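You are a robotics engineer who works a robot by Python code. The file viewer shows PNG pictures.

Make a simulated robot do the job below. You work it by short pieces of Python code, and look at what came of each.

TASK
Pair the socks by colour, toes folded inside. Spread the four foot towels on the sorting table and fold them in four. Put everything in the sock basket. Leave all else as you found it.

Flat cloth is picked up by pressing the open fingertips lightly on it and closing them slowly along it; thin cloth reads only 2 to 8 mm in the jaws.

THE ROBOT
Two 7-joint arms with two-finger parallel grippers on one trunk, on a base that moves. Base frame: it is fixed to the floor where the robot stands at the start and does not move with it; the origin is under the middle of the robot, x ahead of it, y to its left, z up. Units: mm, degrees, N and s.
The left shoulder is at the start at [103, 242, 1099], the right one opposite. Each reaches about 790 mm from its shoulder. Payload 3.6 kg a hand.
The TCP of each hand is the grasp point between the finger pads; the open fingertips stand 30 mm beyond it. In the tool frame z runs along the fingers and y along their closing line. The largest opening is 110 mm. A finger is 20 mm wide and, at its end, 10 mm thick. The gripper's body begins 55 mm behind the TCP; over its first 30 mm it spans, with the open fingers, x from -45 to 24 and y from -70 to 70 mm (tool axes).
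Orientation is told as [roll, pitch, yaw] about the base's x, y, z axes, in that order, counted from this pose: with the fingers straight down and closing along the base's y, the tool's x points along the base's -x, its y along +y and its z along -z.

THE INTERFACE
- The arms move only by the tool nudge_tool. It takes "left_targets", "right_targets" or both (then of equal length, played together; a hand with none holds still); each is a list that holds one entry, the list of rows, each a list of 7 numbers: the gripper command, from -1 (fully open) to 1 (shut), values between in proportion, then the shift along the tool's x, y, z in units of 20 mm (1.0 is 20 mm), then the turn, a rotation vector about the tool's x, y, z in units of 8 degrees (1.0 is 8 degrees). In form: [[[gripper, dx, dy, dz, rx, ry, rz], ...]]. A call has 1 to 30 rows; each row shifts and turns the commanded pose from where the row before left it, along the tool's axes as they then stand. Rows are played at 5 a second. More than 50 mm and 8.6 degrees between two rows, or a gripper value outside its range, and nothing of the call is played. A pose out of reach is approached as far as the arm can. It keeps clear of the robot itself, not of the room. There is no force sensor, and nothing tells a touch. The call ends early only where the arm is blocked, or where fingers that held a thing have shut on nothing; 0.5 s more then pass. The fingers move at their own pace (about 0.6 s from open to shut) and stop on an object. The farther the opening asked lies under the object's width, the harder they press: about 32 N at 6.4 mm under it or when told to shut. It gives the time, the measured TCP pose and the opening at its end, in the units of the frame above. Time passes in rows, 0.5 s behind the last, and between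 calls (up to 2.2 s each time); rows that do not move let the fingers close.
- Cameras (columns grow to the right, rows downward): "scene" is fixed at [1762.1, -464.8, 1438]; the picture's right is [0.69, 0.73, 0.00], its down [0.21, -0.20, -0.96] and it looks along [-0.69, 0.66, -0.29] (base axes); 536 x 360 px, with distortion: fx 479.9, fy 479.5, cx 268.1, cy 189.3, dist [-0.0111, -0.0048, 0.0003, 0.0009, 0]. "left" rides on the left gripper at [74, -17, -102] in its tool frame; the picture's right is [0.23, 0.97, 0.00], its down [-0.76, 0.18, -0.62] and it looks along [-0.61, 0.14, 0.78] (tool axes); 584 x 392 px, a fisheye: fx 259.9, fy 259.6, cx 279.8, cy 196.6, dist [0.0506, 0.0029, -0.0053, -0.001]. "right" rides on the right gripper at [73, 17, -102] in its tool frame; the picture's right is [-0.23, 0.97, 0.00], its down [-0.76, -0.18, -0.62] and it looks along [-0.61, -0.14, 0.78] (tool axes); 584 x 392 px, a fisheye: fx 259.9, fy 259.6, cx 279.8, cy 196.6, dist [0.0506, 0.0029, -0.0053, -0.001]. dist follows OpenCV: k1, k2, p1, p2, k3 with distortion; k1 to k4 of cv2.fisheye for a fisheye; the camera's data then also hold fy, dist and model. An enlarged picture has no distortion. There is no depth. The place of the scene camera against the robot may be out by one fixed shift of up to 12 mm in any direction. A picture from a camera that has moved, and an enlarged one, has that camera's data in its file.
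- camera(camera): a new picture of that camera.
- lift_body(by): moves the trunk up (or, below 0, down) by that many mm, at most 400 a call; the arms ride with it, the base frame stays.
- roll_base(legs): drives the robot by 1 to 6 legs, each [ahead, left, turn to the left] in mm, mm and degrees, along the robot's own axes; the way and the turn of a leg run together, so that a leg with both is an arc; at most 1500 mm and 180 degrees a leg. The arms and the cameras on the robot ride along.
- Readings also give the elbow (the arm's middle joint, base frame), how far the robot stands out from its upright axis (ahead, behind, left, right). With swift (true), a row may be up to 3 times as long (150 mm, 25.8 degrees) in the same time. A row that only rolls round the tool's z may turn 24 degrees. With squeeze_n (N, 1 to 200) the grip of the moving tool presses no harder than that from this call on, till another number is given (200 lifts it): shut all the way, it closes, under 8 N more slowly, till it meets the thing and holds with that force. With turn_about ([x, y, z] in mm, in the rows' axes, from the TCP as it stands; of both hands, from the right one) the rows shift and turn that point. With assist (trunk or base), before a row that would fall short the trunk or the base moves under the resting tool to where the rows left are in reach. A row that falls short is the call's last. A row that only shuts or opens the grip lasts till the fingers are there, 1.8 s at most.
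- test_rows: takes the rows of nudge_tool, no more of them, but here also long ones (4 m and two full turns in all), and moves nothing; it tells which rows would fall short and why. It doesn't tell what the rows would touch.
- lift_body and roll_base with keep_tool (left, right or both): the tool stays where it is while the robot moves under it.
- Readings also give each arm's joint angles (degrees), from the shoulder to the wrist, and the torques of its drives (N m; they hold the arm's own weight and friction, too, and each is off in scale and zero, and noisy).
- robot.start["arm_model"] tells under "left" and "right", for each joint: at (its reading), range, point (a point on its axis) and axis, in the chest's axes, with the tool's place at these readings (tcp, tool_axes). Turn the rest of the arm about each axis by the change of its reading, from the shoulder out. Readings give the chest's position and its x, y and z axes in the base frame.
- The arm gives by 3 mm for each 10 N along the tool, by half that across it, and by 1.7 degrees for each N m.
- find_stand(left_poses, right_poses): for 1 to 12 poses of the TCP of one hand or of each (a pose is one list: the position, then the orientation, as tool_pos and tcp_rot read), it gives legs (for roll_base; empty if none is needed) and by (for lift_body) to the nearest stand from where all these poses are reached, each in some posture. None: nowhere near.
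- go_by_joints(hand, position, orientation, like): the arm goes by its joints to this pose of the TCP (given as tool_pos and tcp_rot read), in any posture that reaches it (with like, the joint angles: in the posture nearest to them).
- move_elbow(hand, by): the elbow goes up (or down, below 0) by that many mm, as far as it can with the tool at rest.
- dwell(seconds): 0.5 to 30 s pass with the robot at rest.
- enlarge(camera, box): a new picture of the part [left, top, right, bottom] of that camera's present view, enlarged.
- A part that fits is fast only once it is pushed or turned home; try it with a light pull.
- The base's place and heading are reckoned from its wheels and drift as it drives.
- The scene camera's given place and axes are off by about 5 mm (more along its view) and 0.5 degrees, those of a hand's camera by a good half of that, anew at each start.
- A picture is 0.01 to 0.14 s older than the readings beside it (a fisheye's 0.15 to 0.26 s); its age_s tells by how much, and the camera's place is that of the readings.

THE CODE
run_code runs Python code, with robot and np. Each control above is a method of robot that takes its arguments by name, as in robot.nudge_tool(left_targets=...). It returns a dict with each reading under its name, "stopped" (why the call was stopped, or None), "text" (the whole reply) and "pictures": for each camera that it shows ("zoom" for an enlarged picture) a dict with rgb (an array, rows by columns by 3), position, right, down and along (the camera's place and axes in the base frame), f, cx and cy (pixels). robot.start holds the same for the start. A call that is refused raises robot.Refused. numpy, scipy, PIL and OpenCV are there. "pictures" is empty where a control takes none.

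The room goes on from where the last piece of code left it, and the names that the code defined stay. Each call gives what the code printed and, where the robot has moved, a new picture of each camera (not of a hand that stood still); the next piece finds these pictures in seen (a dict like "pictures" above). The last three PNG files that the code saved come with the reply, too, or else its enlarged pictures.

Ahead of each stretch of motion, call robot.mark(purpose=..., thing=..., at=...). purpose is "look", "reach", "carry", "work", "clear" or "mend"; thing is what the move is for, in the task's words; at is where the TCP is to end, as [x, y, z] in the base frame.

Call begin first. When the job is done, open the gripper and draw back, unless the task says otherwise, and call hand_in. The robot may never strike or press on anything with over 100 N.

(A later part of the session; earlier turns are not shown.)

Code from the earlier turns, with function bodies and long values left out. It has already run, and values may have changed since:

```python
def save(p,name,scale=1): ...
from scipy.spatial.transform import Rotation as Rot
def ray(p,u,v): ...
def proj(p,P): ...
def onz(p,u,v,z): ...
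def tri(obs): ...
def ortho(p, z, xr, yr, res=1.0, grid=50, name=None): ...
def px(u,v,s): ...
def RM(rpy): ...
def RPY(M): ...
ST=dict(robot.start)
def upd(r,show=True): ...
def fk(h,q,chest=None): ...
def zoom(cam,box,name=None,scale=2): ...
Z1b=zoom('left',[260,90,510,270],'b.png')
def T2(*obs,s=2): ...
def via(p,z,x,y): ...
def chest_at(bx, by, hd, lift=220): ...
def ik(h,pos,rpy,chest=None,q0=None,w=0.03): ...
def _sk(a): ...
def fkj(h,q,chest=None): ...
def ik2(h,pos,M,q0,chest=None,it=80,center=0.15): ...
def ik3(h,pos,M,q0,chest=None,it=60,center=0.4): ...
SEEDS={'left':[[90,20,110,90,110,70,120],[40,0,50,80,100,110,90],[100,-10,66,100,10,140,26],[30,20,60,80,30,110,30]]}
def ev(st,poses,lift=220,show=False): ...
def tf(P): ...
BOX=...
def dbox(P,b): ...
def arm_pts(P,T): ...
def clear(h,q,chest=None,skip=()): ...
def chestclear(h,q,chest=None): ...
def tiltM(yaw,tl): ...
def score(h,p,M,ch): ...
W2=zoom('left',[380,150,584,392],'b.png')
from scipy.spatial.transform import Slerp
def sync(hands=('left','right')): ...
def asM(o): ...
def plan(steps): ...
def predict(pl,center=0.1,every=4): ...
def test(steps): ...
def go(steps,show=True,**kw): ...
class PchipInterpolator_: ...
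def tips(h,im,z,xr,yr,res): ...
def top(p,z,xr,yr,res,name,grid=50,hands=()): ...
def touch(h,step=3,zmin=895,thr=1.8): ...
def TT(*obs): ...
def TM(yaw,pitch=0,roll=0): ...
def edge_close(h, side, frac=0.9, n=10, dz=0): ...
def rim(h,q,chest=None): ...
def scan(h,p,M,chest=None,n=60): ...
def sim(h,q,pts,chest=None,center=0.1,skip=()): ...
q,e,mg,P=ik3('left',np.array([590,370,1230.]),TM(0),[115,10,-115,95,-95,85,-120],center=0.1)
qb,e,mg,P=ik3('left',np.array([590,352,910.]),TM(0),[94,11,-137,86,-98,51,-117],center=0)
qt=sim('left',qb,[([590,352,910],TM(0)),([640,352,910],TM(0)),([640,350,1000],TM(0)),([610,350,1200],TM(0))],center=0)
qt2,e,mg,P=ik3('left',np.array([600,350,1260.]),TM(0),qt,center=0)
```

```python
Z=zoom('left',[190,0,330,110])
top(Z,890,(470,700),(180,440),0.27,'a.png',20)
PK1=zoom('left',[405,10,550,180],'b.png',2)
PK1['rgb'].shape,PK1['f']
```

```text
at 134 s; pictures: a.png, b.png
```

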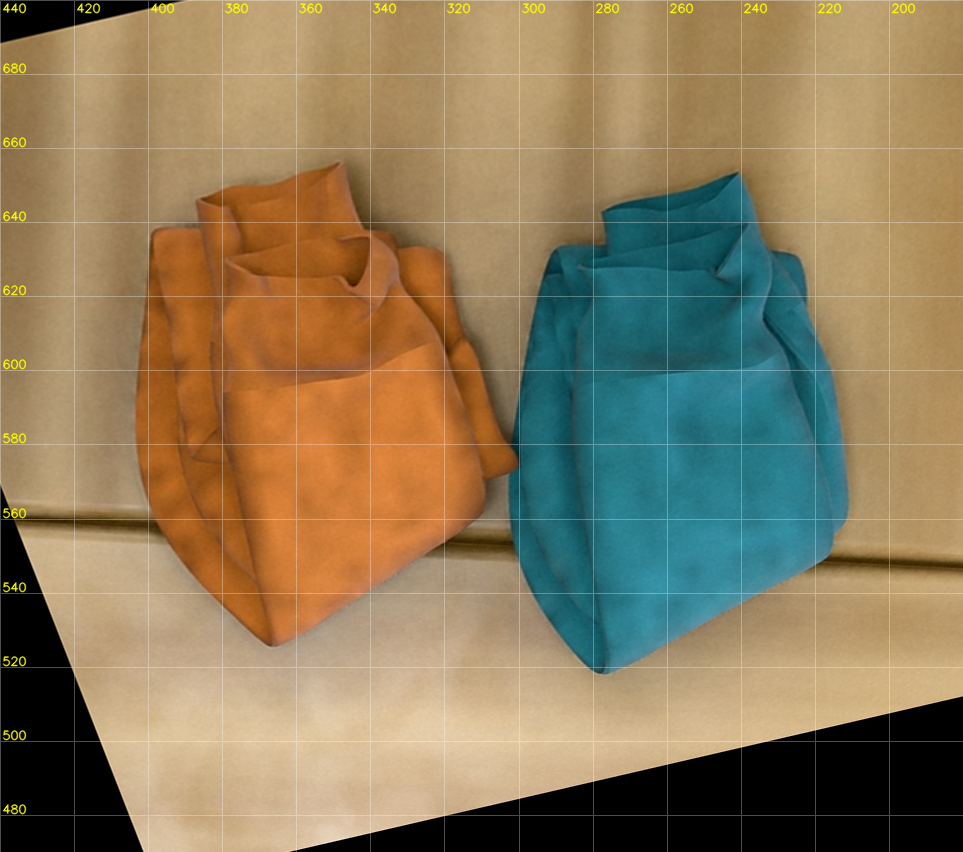

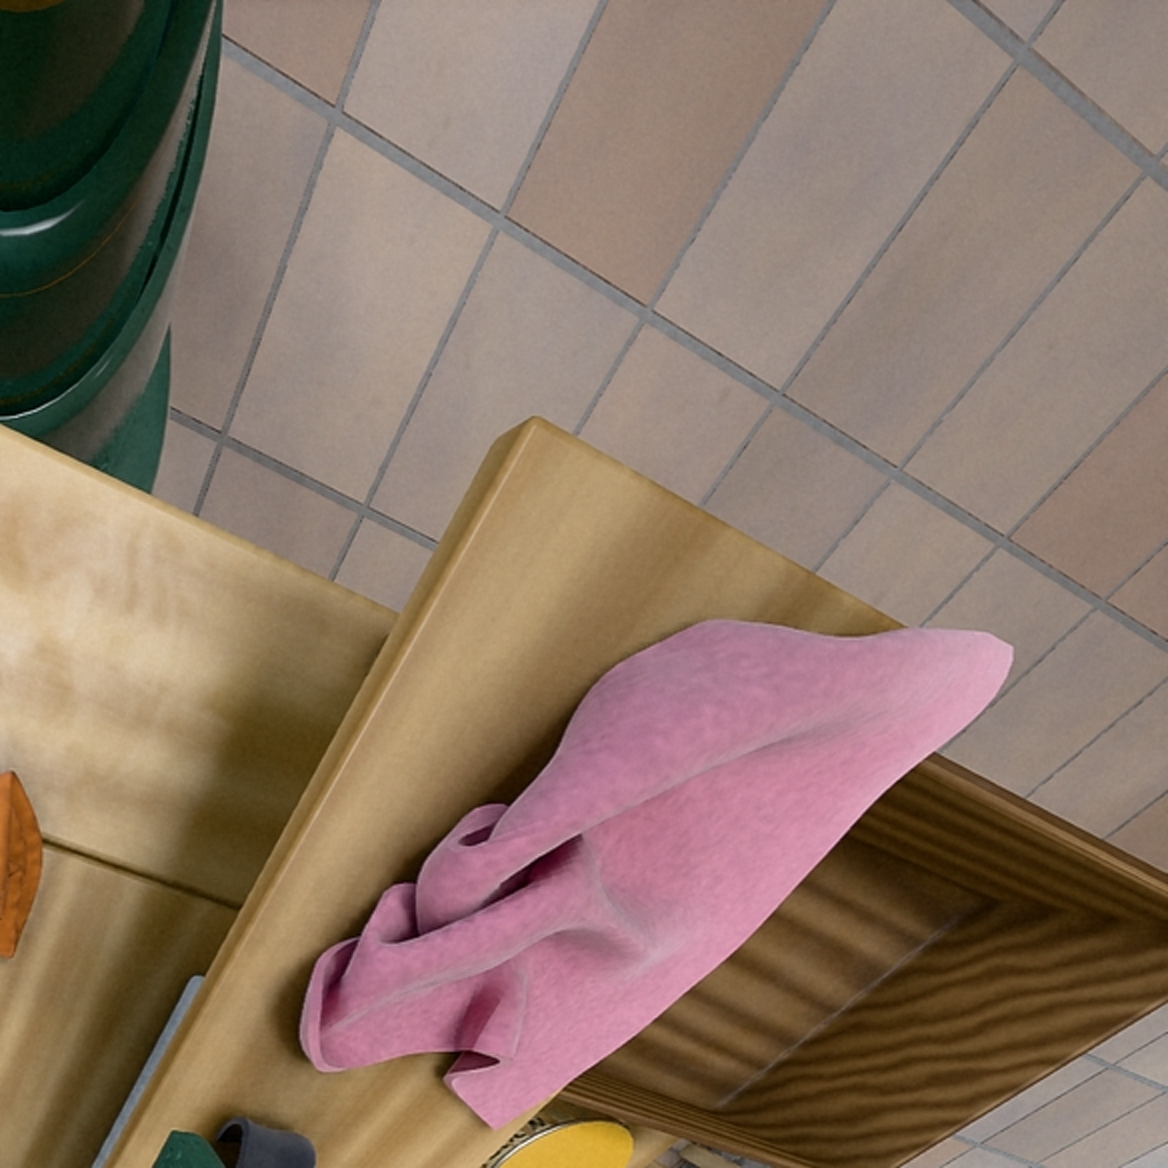

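```python
st=[dict(L=([606,359,1080],TM(0),98)),dict(L=([607,360,985],),v=25)]
test(st)
r=go(st)
Z=zoom('left',[170,0,400,200])
top(Z,884,(500,700),(250,450),0.25,'a.png',20,('left',));
```

```text
left rows 10 clear (33, 'shelf', 10) chest 141 margin 22 err 0.0 end q [  98   20 -125   95 -106   67 -123] elb [ 518.  587. 1331.]
every row is in reach
t 136.3 stopped: None
  left [605.9, 360.7, 985.4] [0.2, 0.2, -0.1] w 98.0 elb [520.2, 575.0, 1349.1] q [102, 18, -130, 95, -99, 62, -122]
  right [500.4, 20.6, 1130.5] [-0.2, 0.2, -10.2] w 70.2 elb [353.0, -224.0, 1365.1] q [110, 58, -110, 128, -115, 97, -135]
  off left [-1.1  0.7  0.4] ang 0.3 tq [12.11, 0.21, 4.7, -1.11, -0.03, -0.1, -0.01] clear (32.52731042514279, 'shelf')
at 136 s; pictures: scene, left, a.png
```

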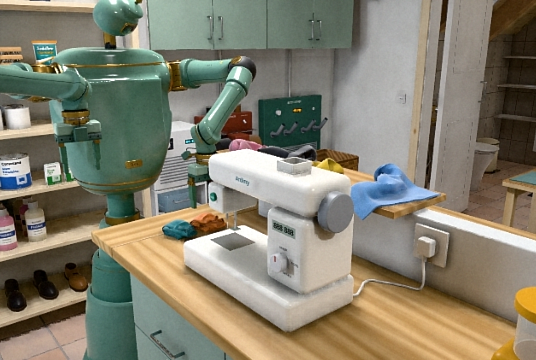

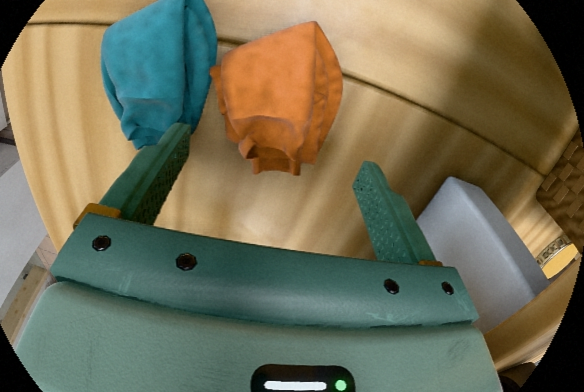

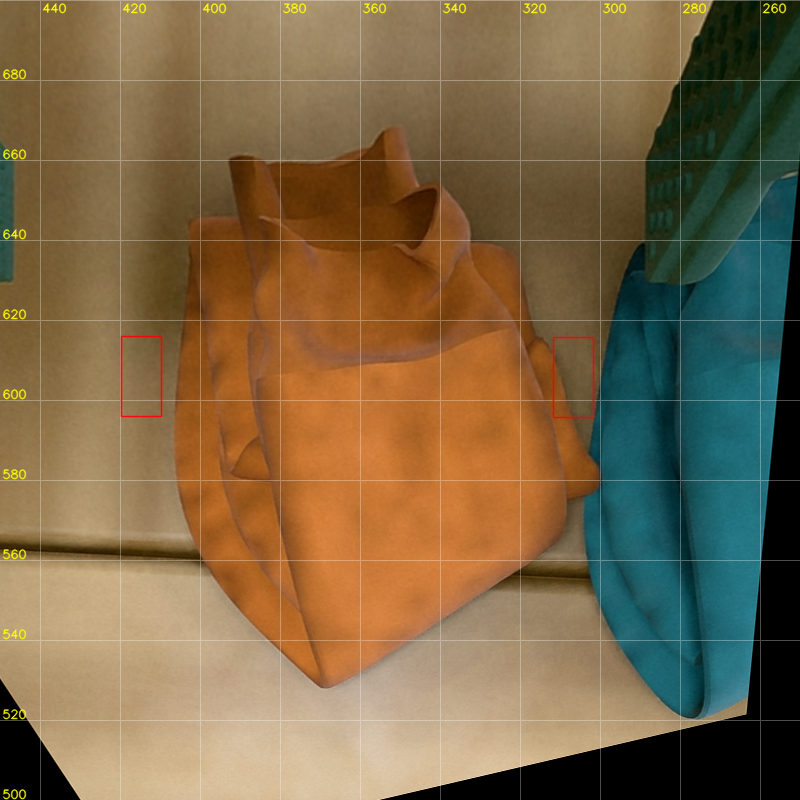

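```python
r=go([dict(L=([612,361,945],),v=22),dict(L=([611,361,912],),v=14)])
touch('left',2.5,902,thr=1.5)
zl=ST['left_tool_pos'][2]
r=go([dict(L=([598,360,zl+0.3],None,80),n=3),dict(L=([596,359,zl+0.3],None,34),n=6)])
Z=zoom('left',[180,20,390,220],'a.png',1.5)
Zs=zoom('scene',[150,120,260,250],'c.png',1.6)
```

```text
t 137.7 stopped: None
  left [610.4, 362.3, 912.3] [0.2, 0.2, -0.1] w 98.0 elb [521.1, 565.0, 1287.9] q [90, 16, -129, 85, -105, 59, -122]
  right [500.5, 20.5, 1130.3] [-0.2, 0.2, -10.2] w 70.2 elb [353.0, -223.1, 1367.0] q [110, 58, -110, 128, -116, 97, -134]
  off left [-0.6  1.3  0.3] ang 0.3 tq [12.16, 0.25, 4.41, -0.41, -0.05, -0.11, -0.01] clear (15.79133406874383, 'towels')
909.5 [610.7, 362.4, 909.9] 0.4 [11.81, -0.07, 4.41, -0.62] None
907.0 [610.9, 361.4, 909.3] 2.3 [9.6, -0.09, 3.5, -0.49] None
t 142.4 stopped: None
  left [595.7, 360.0, 910.0] [0.1, 0.0, 0.3] w 33.8 elb [520.8, 567.0, 1289.1] q [90, 16, -130, 89, -108, 58, -117]
  right [500.4, 20.6, 1130.4] [-0.2, 0.2, -10.2] w 70.2 elb [353.0, -223.1, 1367.0] q [110, 58, -110, 128, -116, 97, -134]
  off left [-0.3  1.   0.4] ang 0.3 tq [11.2, -0.67, 4.38, -0.91, 0.0, -0.04, -0.03] clear (14.923464063632984, 'towels')
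at 142 s; pictures: scene, left, a.png, c.png
```

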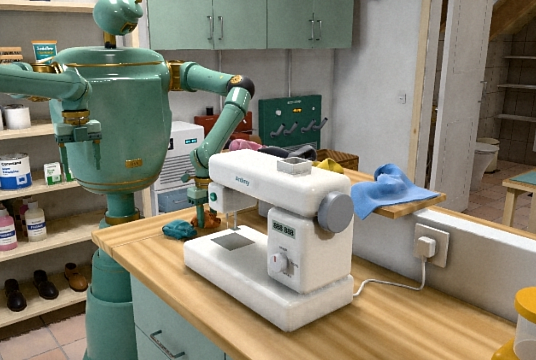

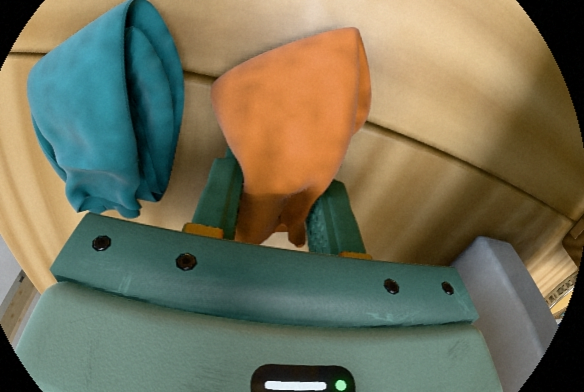

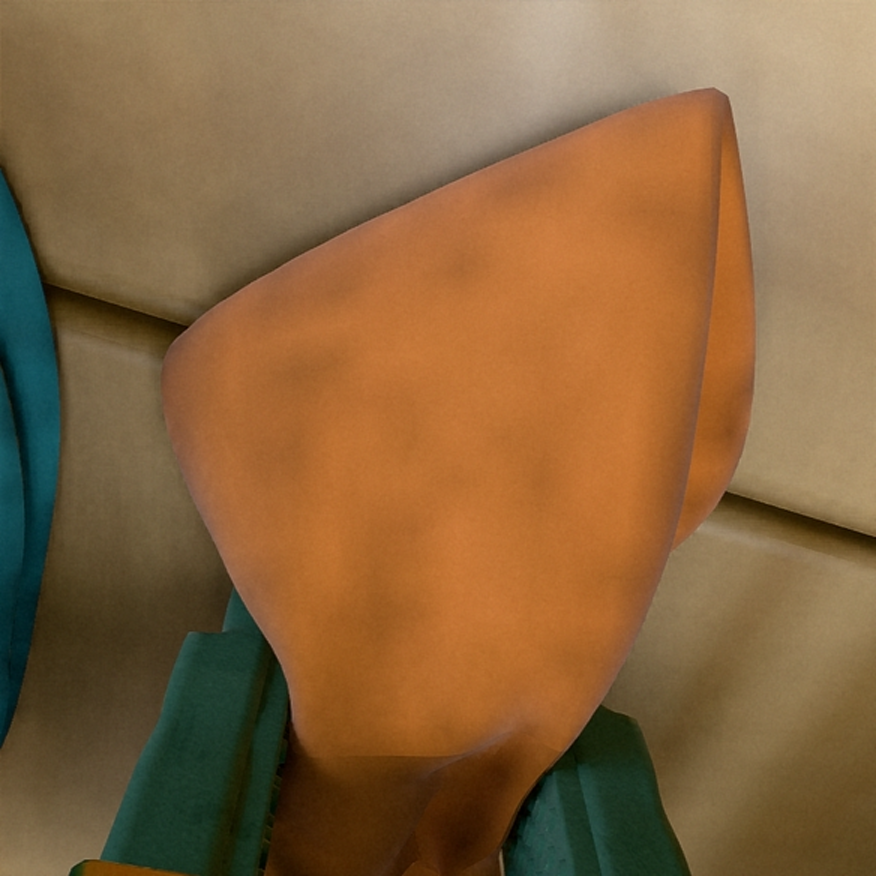

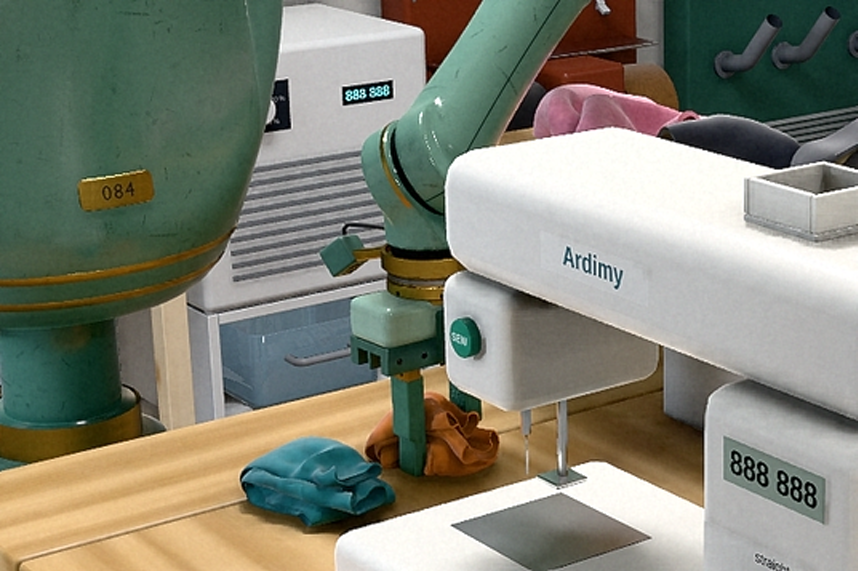

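```python
robot.mark(purpose='carry',thing='orange sock pair',at=[565,1005,940])
r=go([dict(L=(None,None,26),n=2),dict(L=([594,356,1000],),v=18)])
Z=zoom('left',[180,20,390,220],'a.png',1.5)
Zs=zoom('scene',[160,160,240,250],'c.png',1.6)
```

```text
t 144.8 stopped: None
  left [593.4, 356.5, 1000.1] [0.0, 0.1, 0.3] w 25.5 elb [518.0, 584.2, 1352.1] q [102, 19, -127, 99, -103, 65, -119]
  right [500.4, 20.6, 1130.4] [-0.2, 0.2, -10.2] w 70.2 elb [353.0, -223.1, 1367.0] q [110, 58, -110, 128, -116, 97, -134]
  off left [-0.6  0.5  0.1] ang 0.3 tq [11.71, 0.39, 5.05, -1.09, 0.08, 0.0, -0.02] clear (38.097612504677514, 'shelf')
at 145 s; pictures: scene, left, a.png, c.png
```

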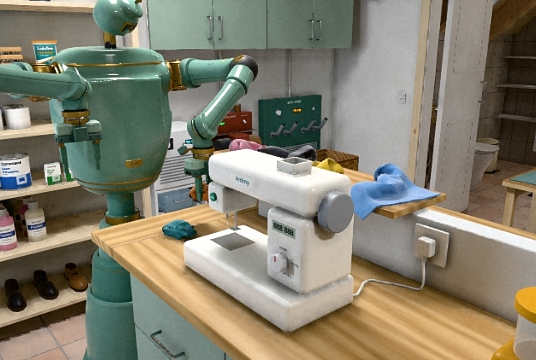

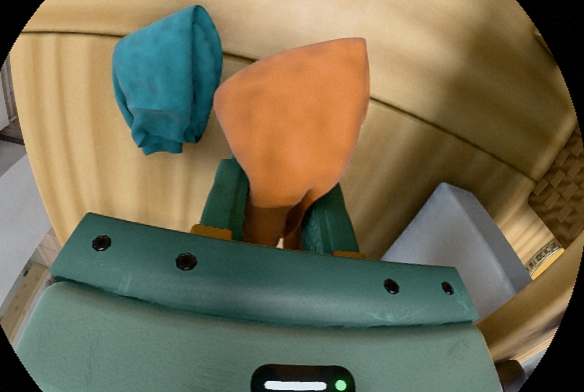

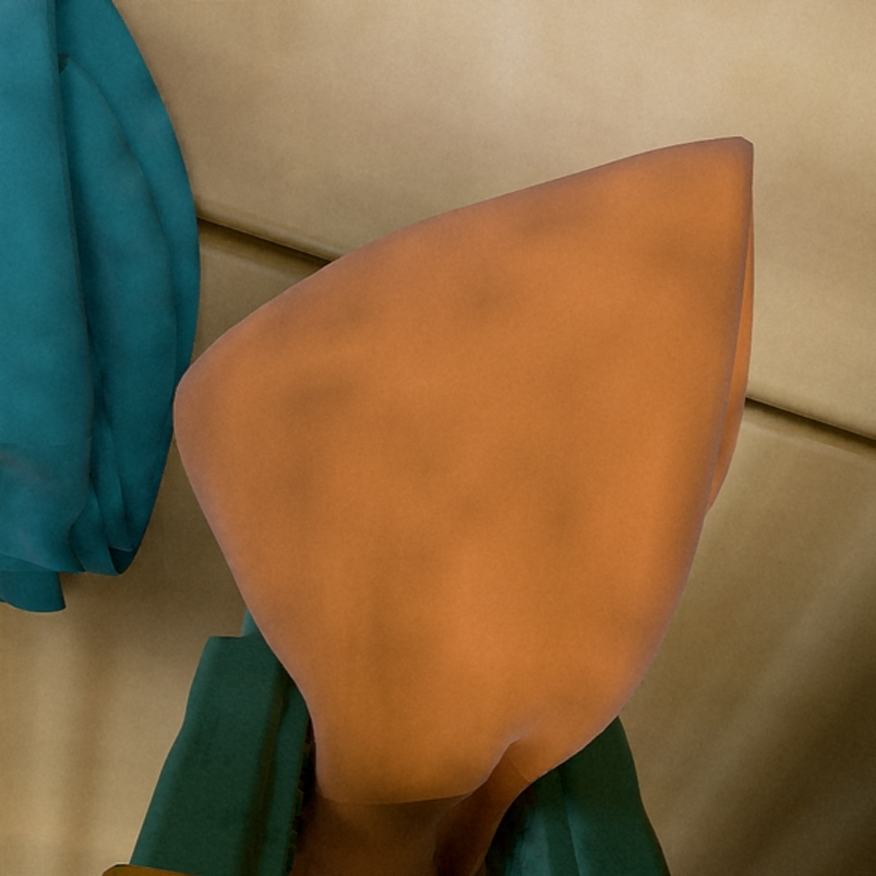

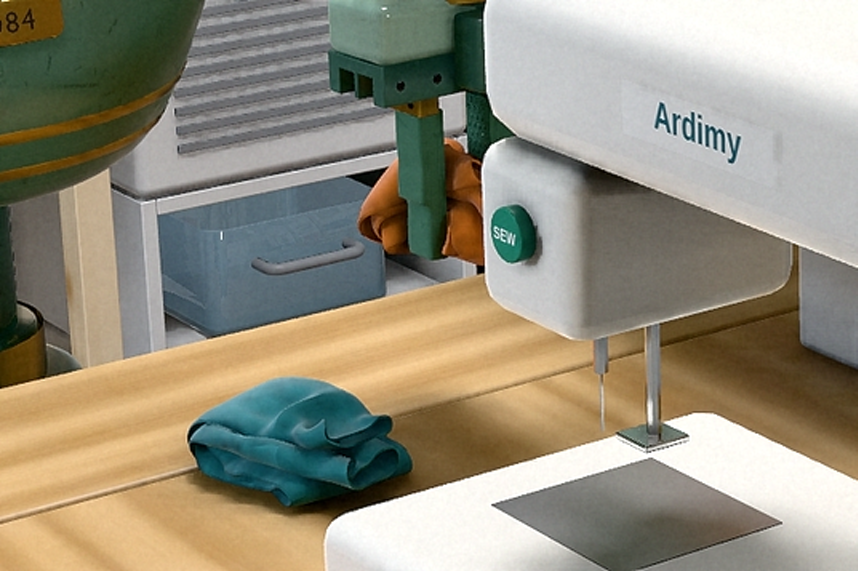

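```python
st=[dict(L=([590,365,1160],TM(8)),v=30),dict(L=([575,470,1225],TM(25)),v=30),dict(L=([555,780,1210],TM(68,-8)),v=32),dict(L=([558,975,1070],TM(87,-20)),v=26)]
test(st)
r=go(st)
W=zoom('left',[380,150,584,392],'a.png',1.5)
top(W,1005,(400,700),(700,1130),0.45,'b.png',20,('left',));
```

```text
left rows 31 clear (38, 'shelf', 0) chest 148 margin 21 err 0.0 end q [ 108   84 -122   70 -127   84 -123] elb [ 288.  824. 1321.]
every row is in reach
t 152.2 stopped: None
  left [557.0, 975.9, 1072.0] [0.2, -20.0, 87.1] w 25.3 elb [286.9, 824.1, 1323.0] q [119, 84, -133, 71, -126, 84, -123]
  right [499.7, 20.5, 1130.3] [-0.2, 0.2, -10.2] w 70.2 elb [352.1, -224.0, 1366.2] q [111, 58, -110, 128, -115, 97, -135]
  off left [-1.   0.9  2. ] ang 0.3 tq [6.05, -5.51, 5.37, -1.01, -0.27, -0.13, -0.01] clear (140.97204871858946, 'towels')
at 152 s; pictures: scene, left, a.png, b.png
```

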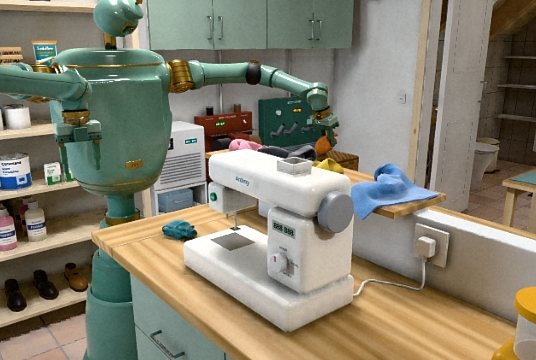

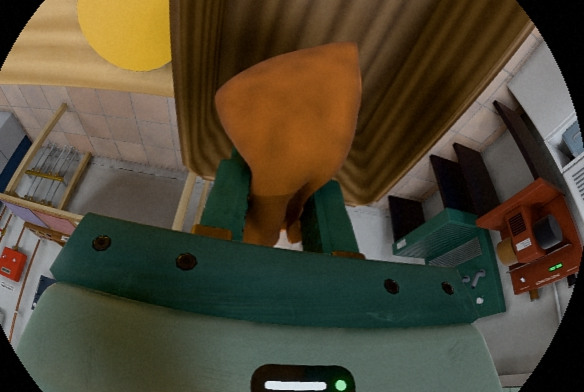

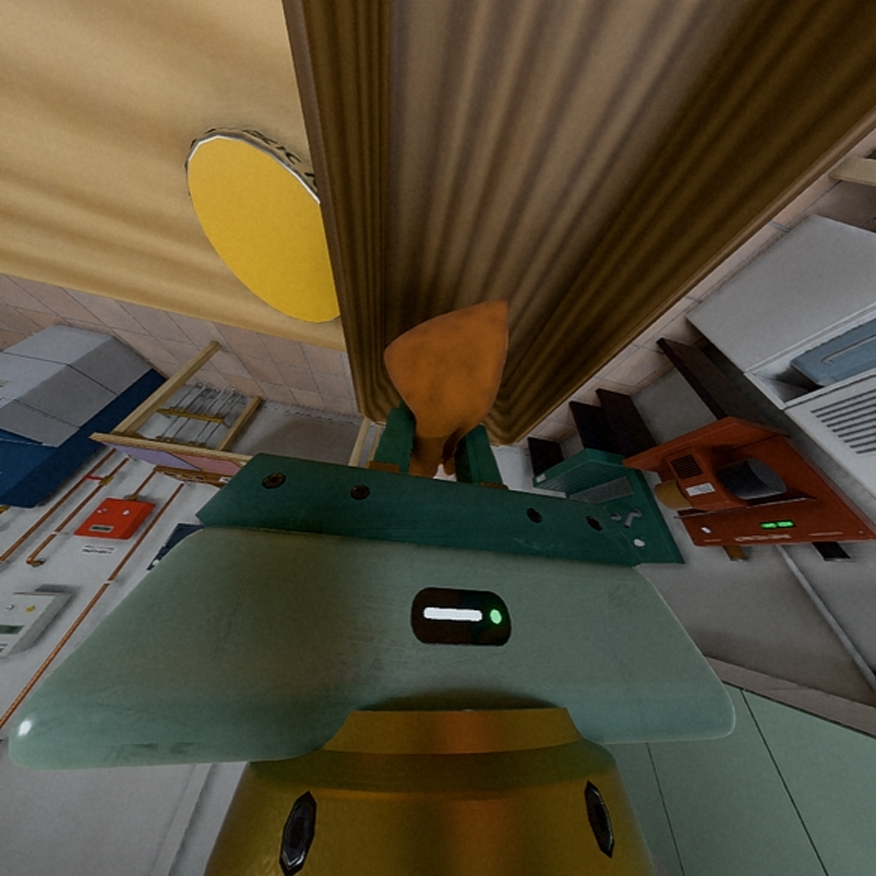

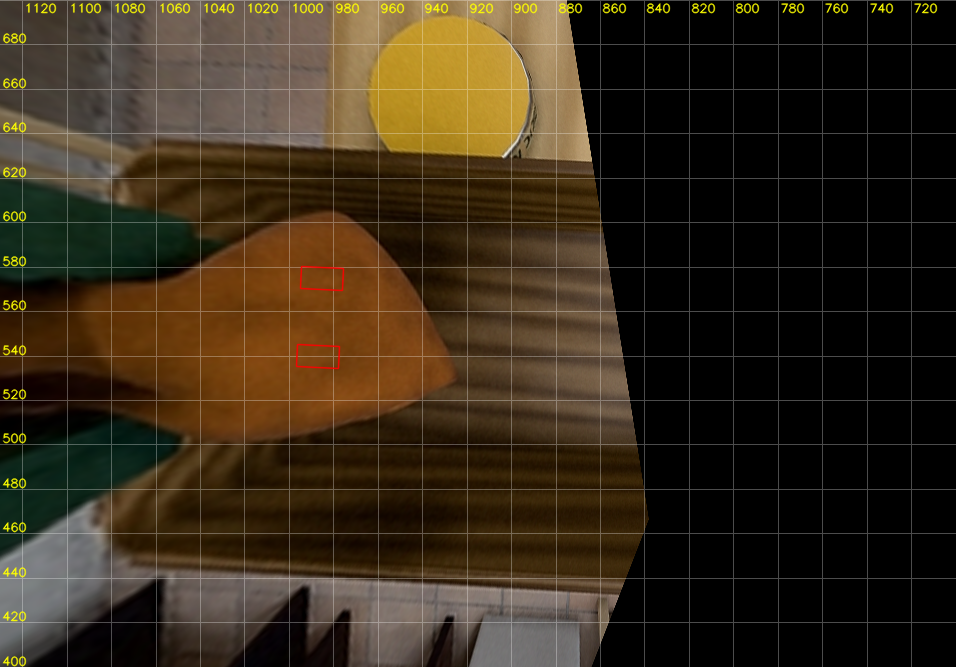

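```python
M=TM(87,-15,-12);print(M[:,2].round(2))
def body_rim(p,M):
    pts=np.array([[x,y,z] for x in(-24,24) for y in (-70,70) for z in (-55,-75,-95,-112)]+[[-45,y,z] for y in(-22,22) for z in(-55,-95)]+[[x,y,z] for x in(58,95) for y in(-38,38) for z in(-88,-125)])
    Q=np.array(p)+pts@M.T;Q=Q[Q[:,2]<1010]
    if len(Q)==0: return 'above'
    xn=447+(Q[:,1]-1000)*0.056
    return 'near',round((Q[:,0]-xn).min()),'far',round((xn+180-Q[:,0]).min()),'left',round(1078-Q[:,1].max()),'right',round(Q[:,1].min()-728)
print(body_rim([567,1000,934],M))
st=[dict(L=([563,995,1000],M),v=22),dict(L=([567,1001,934],),v=18)]
test(st)
```

```text
[ 0.22  0.24 -0.94]
('near', 32, 'far', 3, 'left', 46, 'right', 155)
left rows 8 clear (93, 'basket', 8) chest 236 margin 17 err 0.0 end q [  75   73 -119   47  -78   42 -131] elb [ 332.  806. 1270.]
every row is in reach
at 152 s; pictures: scene
```

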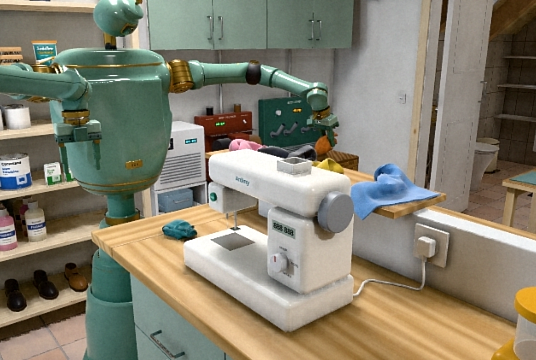

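```python
r=go([dict(L=([552,995,1000],M),v=22),dict(L=([558,1002,934],),v=18),dict(L=(None,None,72),n=4)])
robot.mark(purpose='clear',thing='orange sock pair',at=[545,900,1180])
r=go([dict(L=([548,988,1000],),v=20),dict(L=([545,900,1170],TM(75,-5,0),98))])
Z=zoom('left',[120,0,440,260],'a.png',1.8)
top(Z,890,(420,660),(850,1110),0.28,'b.png',20);
```

```text
t 155.0 stopped: None
  left [556.7, 1003.0, 935.8] [-12.0, -15.5, 87.0] w 72.5 elb [322.0, 811.1, 1276.0] q [77, 76, -120, 51, -81, 41, -129]
  right [499.7, 20.5, 1130.3] [-0.2, 0.2, -10.2] w 70.2 elb [352.1, -224.0, 1366.2] q [111, 58, -110, 128, -115, 97, -135]
  off left [-1.3  1.   1.8] ang 0.5 tq [6.23, 3.75, 3.17, -2.6, -0.03, -0.31, -0.05] clear (95.8037580835138, 'basket')
t 157.5 stopped: None
  left [543.8, 900.2, 1172.0] [0.0, -5.3, 75.2] w 98.4 elb [256.9, 830.0, 1322.1] q [103, 90, -92, 82, -136, 119, -150]
  right [499.9, 20.6, 1130.2] [-0.2, 0.2, -10.2] w 70.2 elb [352.1, -224.0, 1366.2] q [111, 58, -110, 128, -115, 97, -135]
  off left [-1.2  0.2  2. ] ang 0.4 tq [5.53, -2.03, 5.89, -0.14, -0.07, -0.07, -0.08] clear (153.43420641580684, 'towels')
at 157 s; pictures: scene, left, a.png, b.png
```

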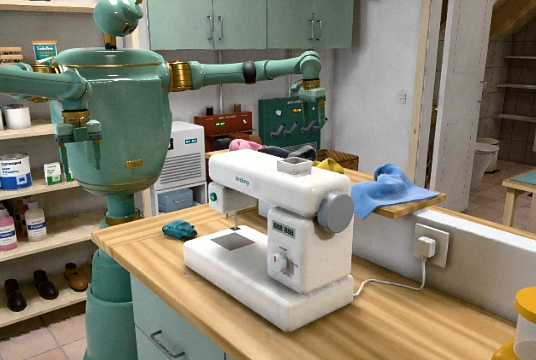

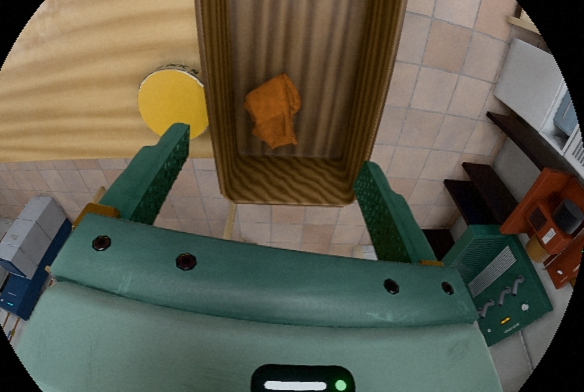

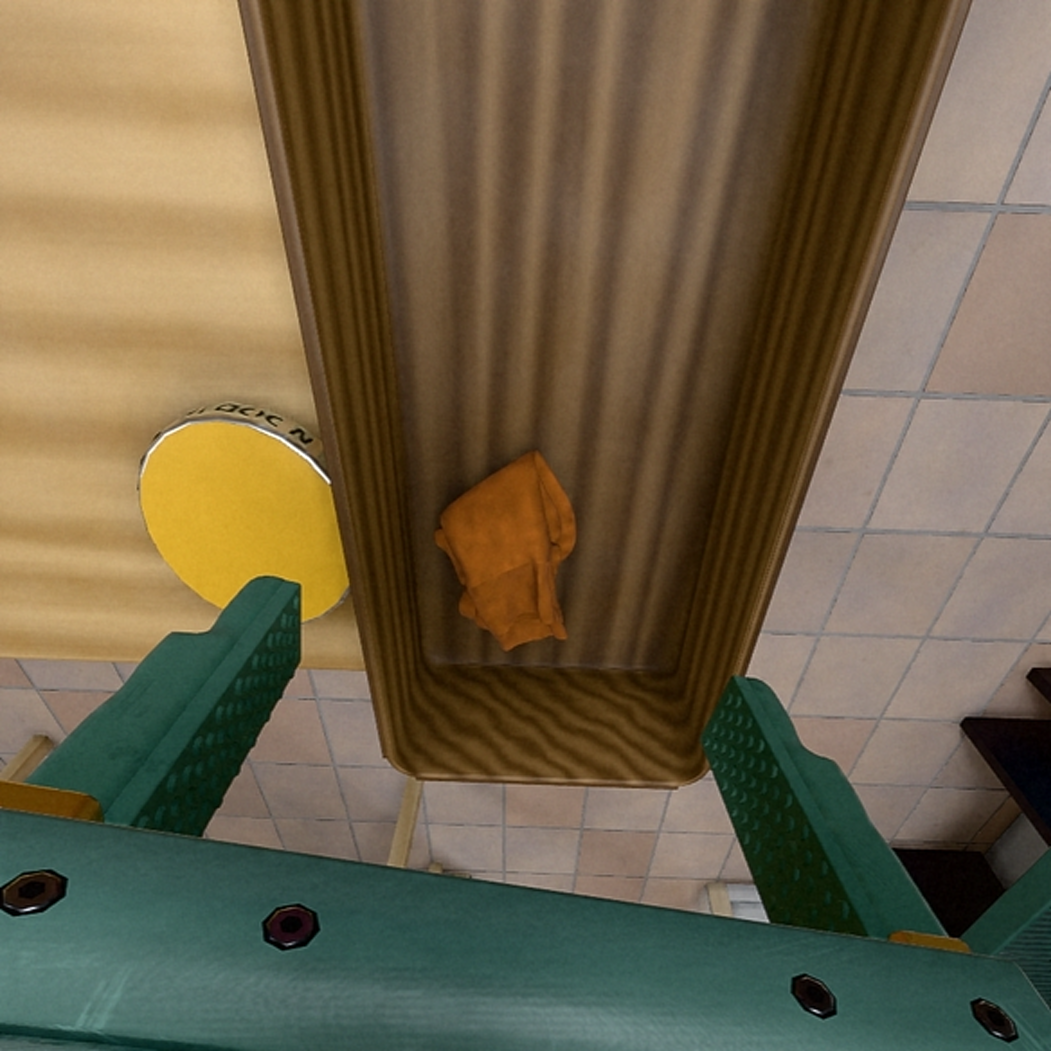

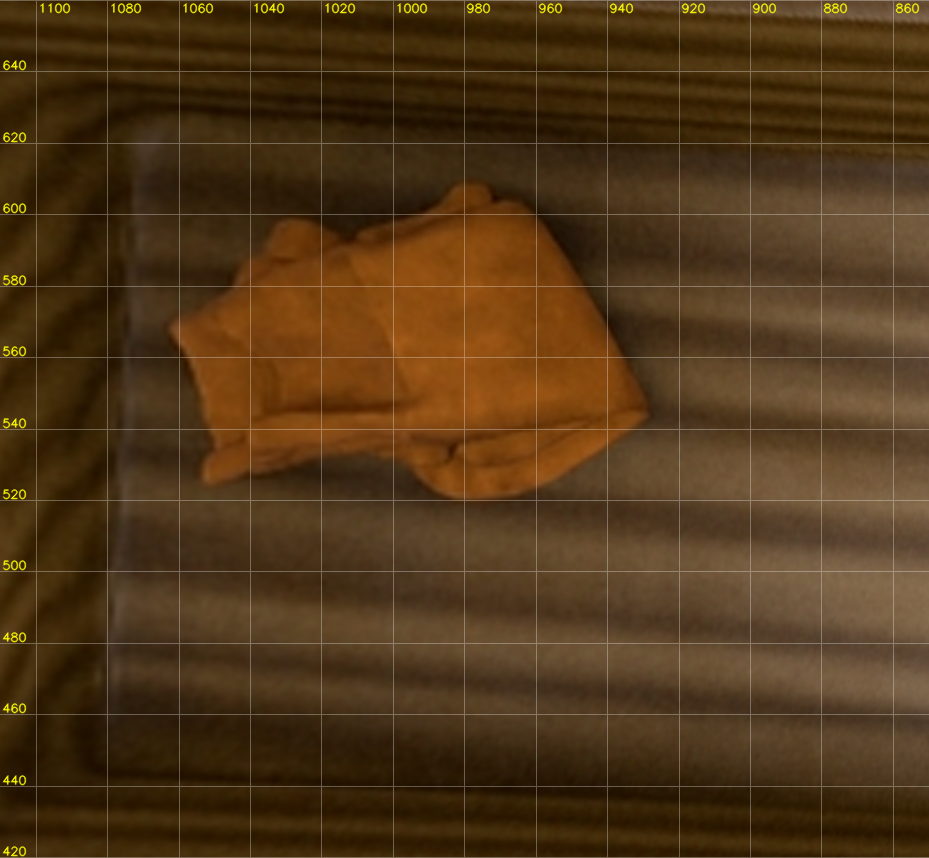

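```python
def predict(pl,center=0.04,every=4):
    for h,o in pl.items():
        q=np.array(ST[h+'_joint angles'],float);wc=(999,'');wm=999;we=0;wch=999
        for i,(p,M) in enumerate(zip(o['P'],o['M'])):
            q,e,mg,P=ik3(h,p,M,q,it=10,center=center);c=clear(h,q)
            wc=min(wc,(round(c[0]),c[1],i));wm=min(wm,mg);we=max(we,e);wch=min(wch,chestclear(h,q))
        print(h,'rows',len(o['rows']),'clear',wc,'chest',round(wch),'margin',round(wm),'err',round(we,1),'end q',q.round().astype(int),'elb',P[3].round())
robot.mark(purpose='reach',thing='teal sock pair',at=[596,260,910])
st=[dict(L=([560,720,1205],TM(50))),dict(L=([585,400,1200],TM(15))),dict(L=([596,270,1090],TM(3))),dict(L=([594,260,985],TM(0),104),v=25)]
test(st+[dict(L=([594,260,910],))])
r=go(st)
Z=zoom('left',[170,0,400,200])
top(Z,884,(490,690),(160,360),0.25,'a.png',20,('left',));
```

```text
left rows 31 clear (-9, 'towels', 31) chest 126 margin 19 err 0.0 end q [  71    8 -100   75 -135   87 -129] elb [ 500.  517. 1194.]
every row is in reach
t 163.8 stopped: None
  left [594.5, 260.4, 984.5] [0.2, 0.1, 0.4] w 104.4 elb [513.1, 533.0, 1227.9] q [77, 11, -95, 85, -135, 97, -130]
  right [499.9, 20.1, 1130.1] [-0.2, 0.2, -10.2] w 70.2 elb [352.0, -223.0, 1368.0] q [112, 58, -111, 128, -114, 96, -134]
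  off left [ 0.5  0.4 -0.5] ang 0.5 tq [11.94, -0.52, 5.67, 0.94, 0.0, -0.01, -0.05] clear (31.137241021358534, 'towels')
at 164 s; pictures: scene, left, a.png
```

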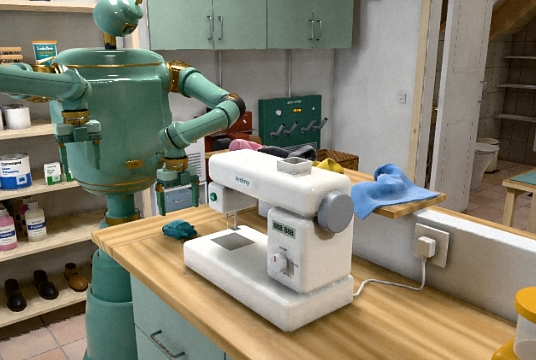

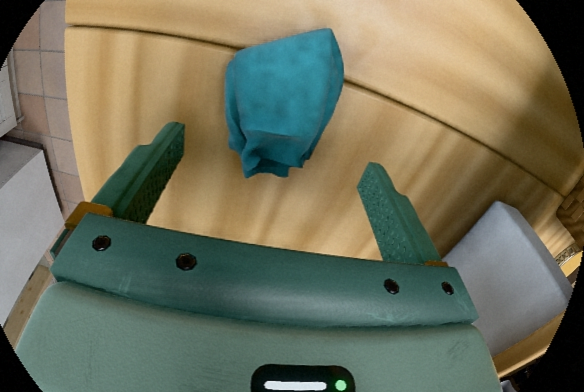

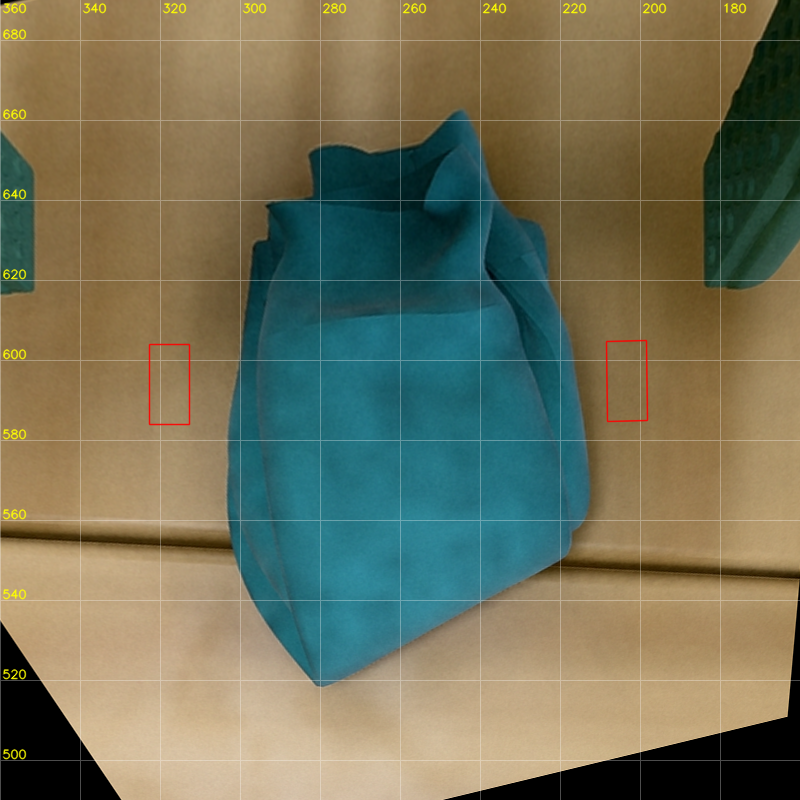

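```python
r=upd(robot.move_elbow(hand='left',by=90))
st=[dict(L=([593,259,935],None,100),v=24),dict(L=([592,258,910],),v=14)]
test(st)
r=go(st)
r=go([dict(L=([592,258,909.8],None,26),n=8)],show=False)
robot.mark(purpose='carry',thing='teal sock pair',at=[505,1005,940])
r=go([dict(L=([590,262,1000],),v=18)])
Zs=zoom('scene',[140,160,220,250],'c.png',1.6)
```

```text
t 164.9 stopped: None
  left [594.6, 259.7, 984.8] [0.2, -0.2, 0.0] w 104.4 elb [526.0, 503.0, 1317.1] q [96, 5, -121, 85, -104, 70, -118]
  right [499.8, 19.8, 1130.1] [-0.2, 0.2, -10.2] w 70.2 elb [352.0, -223.0, 1368.0] q [112, 58, -111, 128, -114, 96, -134]
left rows 5 clear (47, 'towels', 5) chest 124 margin 25 err 0.0 end q [  85    2 -122   76 -108   66 -119] elb [ 519.  489. 1259.]
every row is in reach
t 166.4 stopped: None
  left [592.7, 259.2, 910.2] [0.2, 0.0, 0.1] w 101.4 elb [520.0, 487.1, 1263.9] q [86, 2, -124, 76, -107, 65, -118]
  right [499.9, 20.2, 1130.3] [-0.2, 0.2, -10.2] w 70.2 elb [352.0, -223.0, 1368.0] q [112, 58, -111, 128, -114, 96, -134]
  off left [0.7 1.2 0.2] ang 0.2 tq [11.22, -0.82, 4.7, -1.04, 0.01, -0.12, -0.09] clear (51.928269575295616, 'towels')
t 171.2 stopped: None
  left [590.9, 262.8, 1000.1] [0.1, 0.0, 0.1] w 25.3 elb [525.9, 509.1, 1329.1] q [98, 6, -120, 87, -103, 72, -118]
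  right [499.8, 20.1, 1130.3] [-0.2, 0.2, -10.2] w 70.2 elb [352.0, -223.0, 1368.0] q [112, 58, -111, 128, -114, 96, -134]
  off left [0.9 0.8 0.1] ang 0.1 tq [11.54, -0.04, 5.33, -1.42, 0.06, 0.0, -0.08] clear (113.42964986233855, 'towels')
at 171 s; pictures: scene, left, c.png
```

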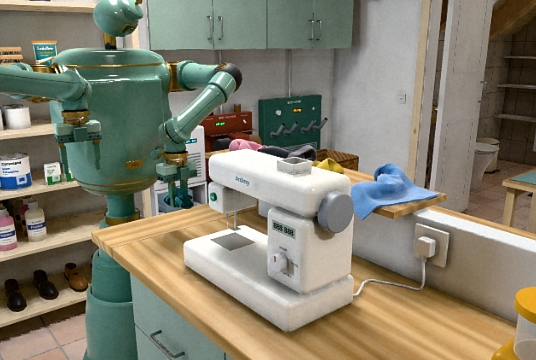

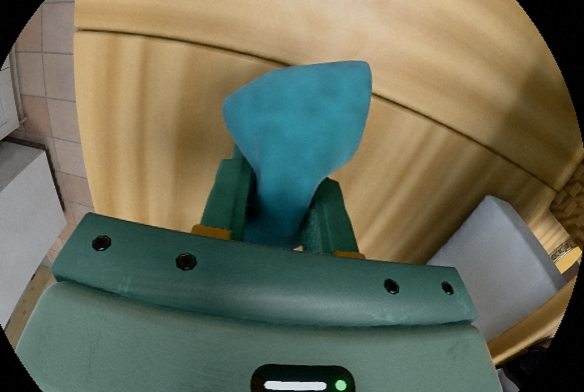

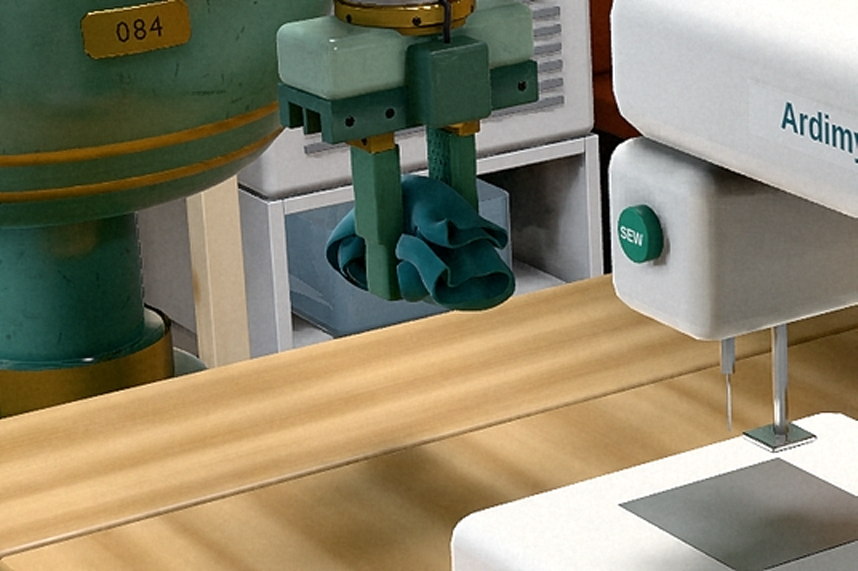

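```python
M=TM(87,-22,18);print(M[:,2].round(2),body_rim([506,1000,942],M))
st=[dict(L=([585,320,1150],TM(8)),v=30),dict(L=([570,470,1222],TM(25)),v=30),dict(L=([540,780,1205],TM(68,-8,5)),v=32),dict(L=([525,975,1060],TM(87,-22,14)),v=26)]
st2=[dict(L=([515,990,995],M),v=22),dict(L=([506,1000,942],),v=18)]
test(st+st2)
```

```text
[-0.29  0.37 -0.88] ('near', 10, 'far', 25, 'left', 55, 'right', 140)
left rows 40 clear (92, 'basket', 40) chest 135 margin 12 err 0.0 end q [  79   68 -125   45 -108   74 -122] elb [ 361.  791. 1266.]
every row is in reach
at 173 s; pictures: scene
```

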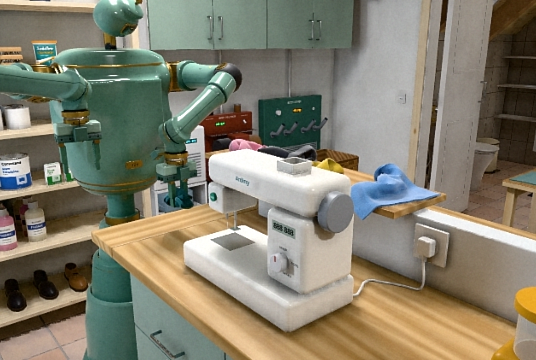

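```python
r=go(st+st2+[dict(L=(None,None,60),n=4)])
robot.mark(purpose='clear',thing='teal sock pair',at=[540,880,1180])
r=go([dict(L=([520,982,1005],),v=20),dict(L=([540,880,1185],TM(75,-5,0),70))])
Z=zoom('left',[170,0,400,230],'a.png',1.8)
top(Z,895,(420,660),(850,1110),0.28,'b.png',20);
```

```text
t 182.7 stopped: None
  left [505.2, 1001.3, 943.5] [18.1, -22.2, 87.3] w 60.0 elb [357.9, 792.9, 1265.9] q [77, 68, -121, 46, -111, 75, -122]
  right [500.0, 20.4, 1130.5] [-0.2, 0.2, -10.2] w 70.2 elb [352.0, -223.0, 1368.0] q [112, 58, -111, 128, -114, 96, -134]
  off left [-0.8  1.3  1.5] ang 0.4 tq [6.92, 2.58, 2.65, -2.84, -0.24, -0.01, -0.07] clear (93.66422097648831, 'basket')
t 185.5 stopped: None
  left [539.4, 880.8, 1186.9] [0.0, -5.0, 75.2] w 70.2 elb [253.1, 831.1, 1320.1] q [120, 91, -105, 87, -140, 124, -150]
  right [500.1, 20.5, 1130.5] [-0.2, 0.2, -10.2] w 70.2 elb [352.0, -223.0, 1368.0] q [112, 58, -111, 128, -114, 96, -134]
  off left [-0.6  0.8  1.9] ang 0.2 tq [4.72, -4.86, 5.79, 0.17, -0.05, -0.01, -0.02] clear (154.5533222869518, 'towels')
at 185 s; pictures: scene, left, a.png, b.png
```

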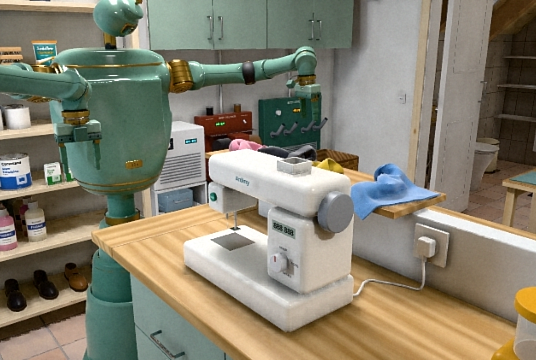

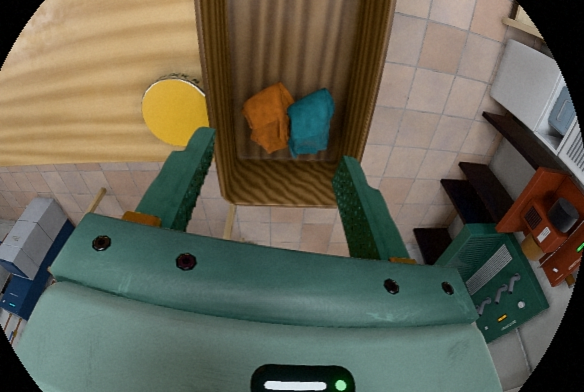

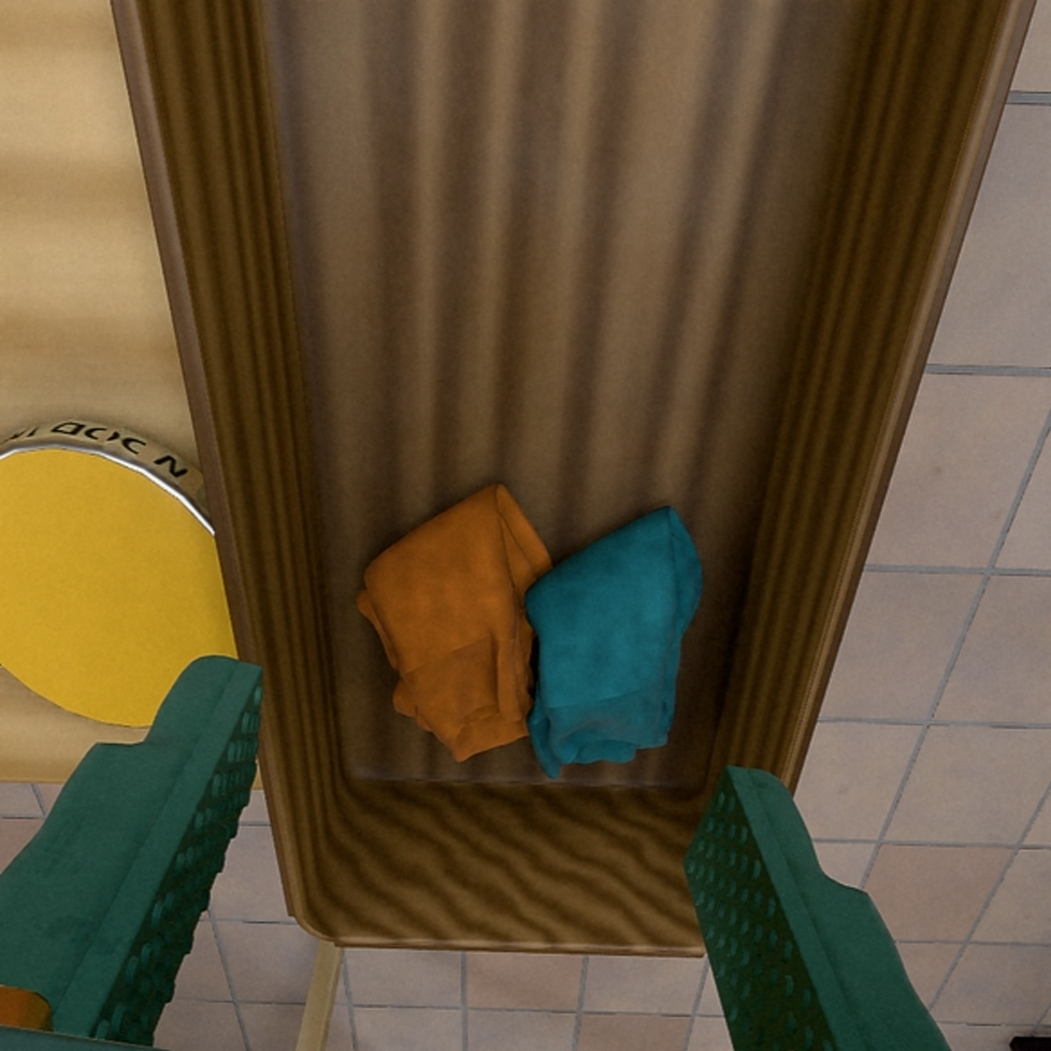

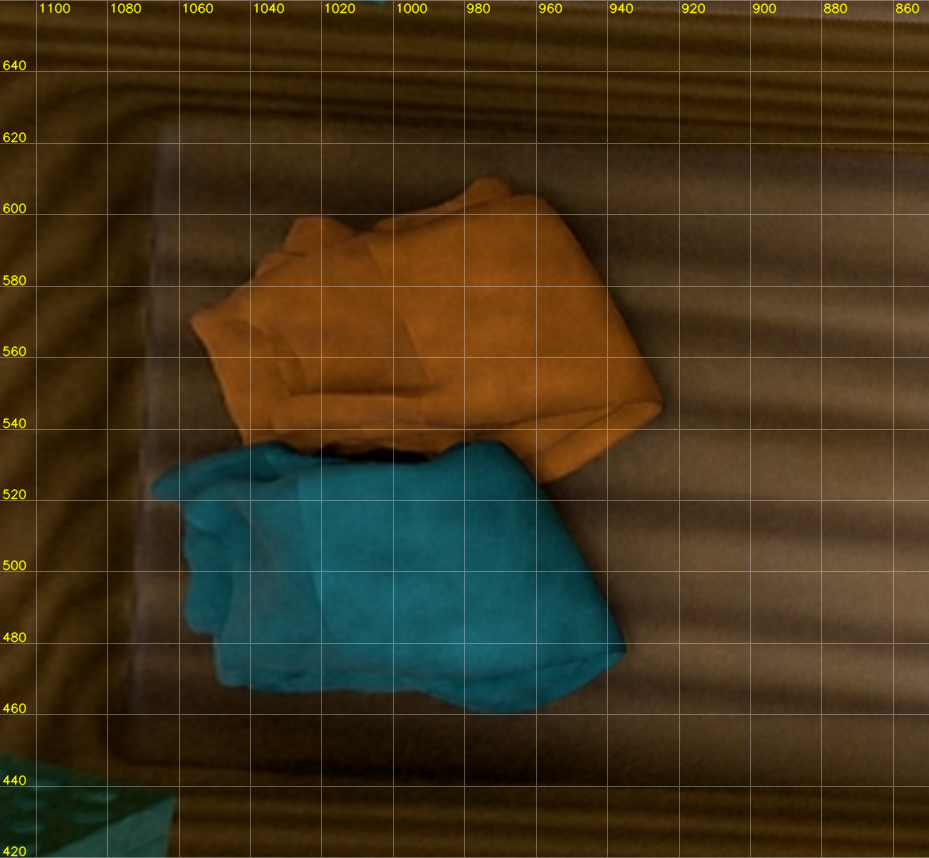

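```python
print('B',TT((PK1,500,1130,2),(W2,540,515,2),(Z1b,305,815,2)))
print('A',TT((PK1,1010,645,2),(W2,572,313,2),(Z1b,519,519,2)))
print('C?',TT((PK1,318,965,2),(W2,395,468,2)),TT((PK1,302,1030,2),(W2,395,468,2),(Z1b,53,750,2)))
print('shelf corner',TT((PK1,535,418,2),(W2,346,250,2),(Z1b,97,400,2)))
M=TM(119,0,0)
robot.mark(purpose='reach',thing='pink foot towel',at=[612,665,1108])
st=[dict(L=([590,720,1215],TM(100),50)),dict(L=([612,666,1165],M,44),v=22)]
test(st+[dict(L=([612,666,1106],))])
test(st+[dict(L=([600,600,1400],TM(110))),dict(L=([600,280,1300],TM(90)))])
```

```text
B (array([ 622.8,  668.6, 1081.1]), [3.6, 3.5, 5.1])
A (array([ 416.6,  685.9, 1081. ]), [3.3, 2.5, 3.0])
C? (array([ 570.6,  503. , 1103.3]), [10.4, 10.4]) (array([ 583.3,  504.6, 1106.3]), [4.1, 2.8, 2.0])
shelf corner (array([ 409. ,  486.9, 1070.9]), [2.4, 2.3, 2.2])
left rows 12 clear (31, 'towels', 12) chest 236 margin 22 err 0.0 end q [  96   71  -98  101 -122  103  -60] elb [ 356.  799. 1321.]
every row is in reach
left rows 29 clear (90, 'towels', 10) chest 137 margin 15 err 0.0 end q [ 113   13  -85   83 -117  127  -59] elb [ 507.  546. 1424.]
every row is in reach
at 185 s; pictures: scene
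```

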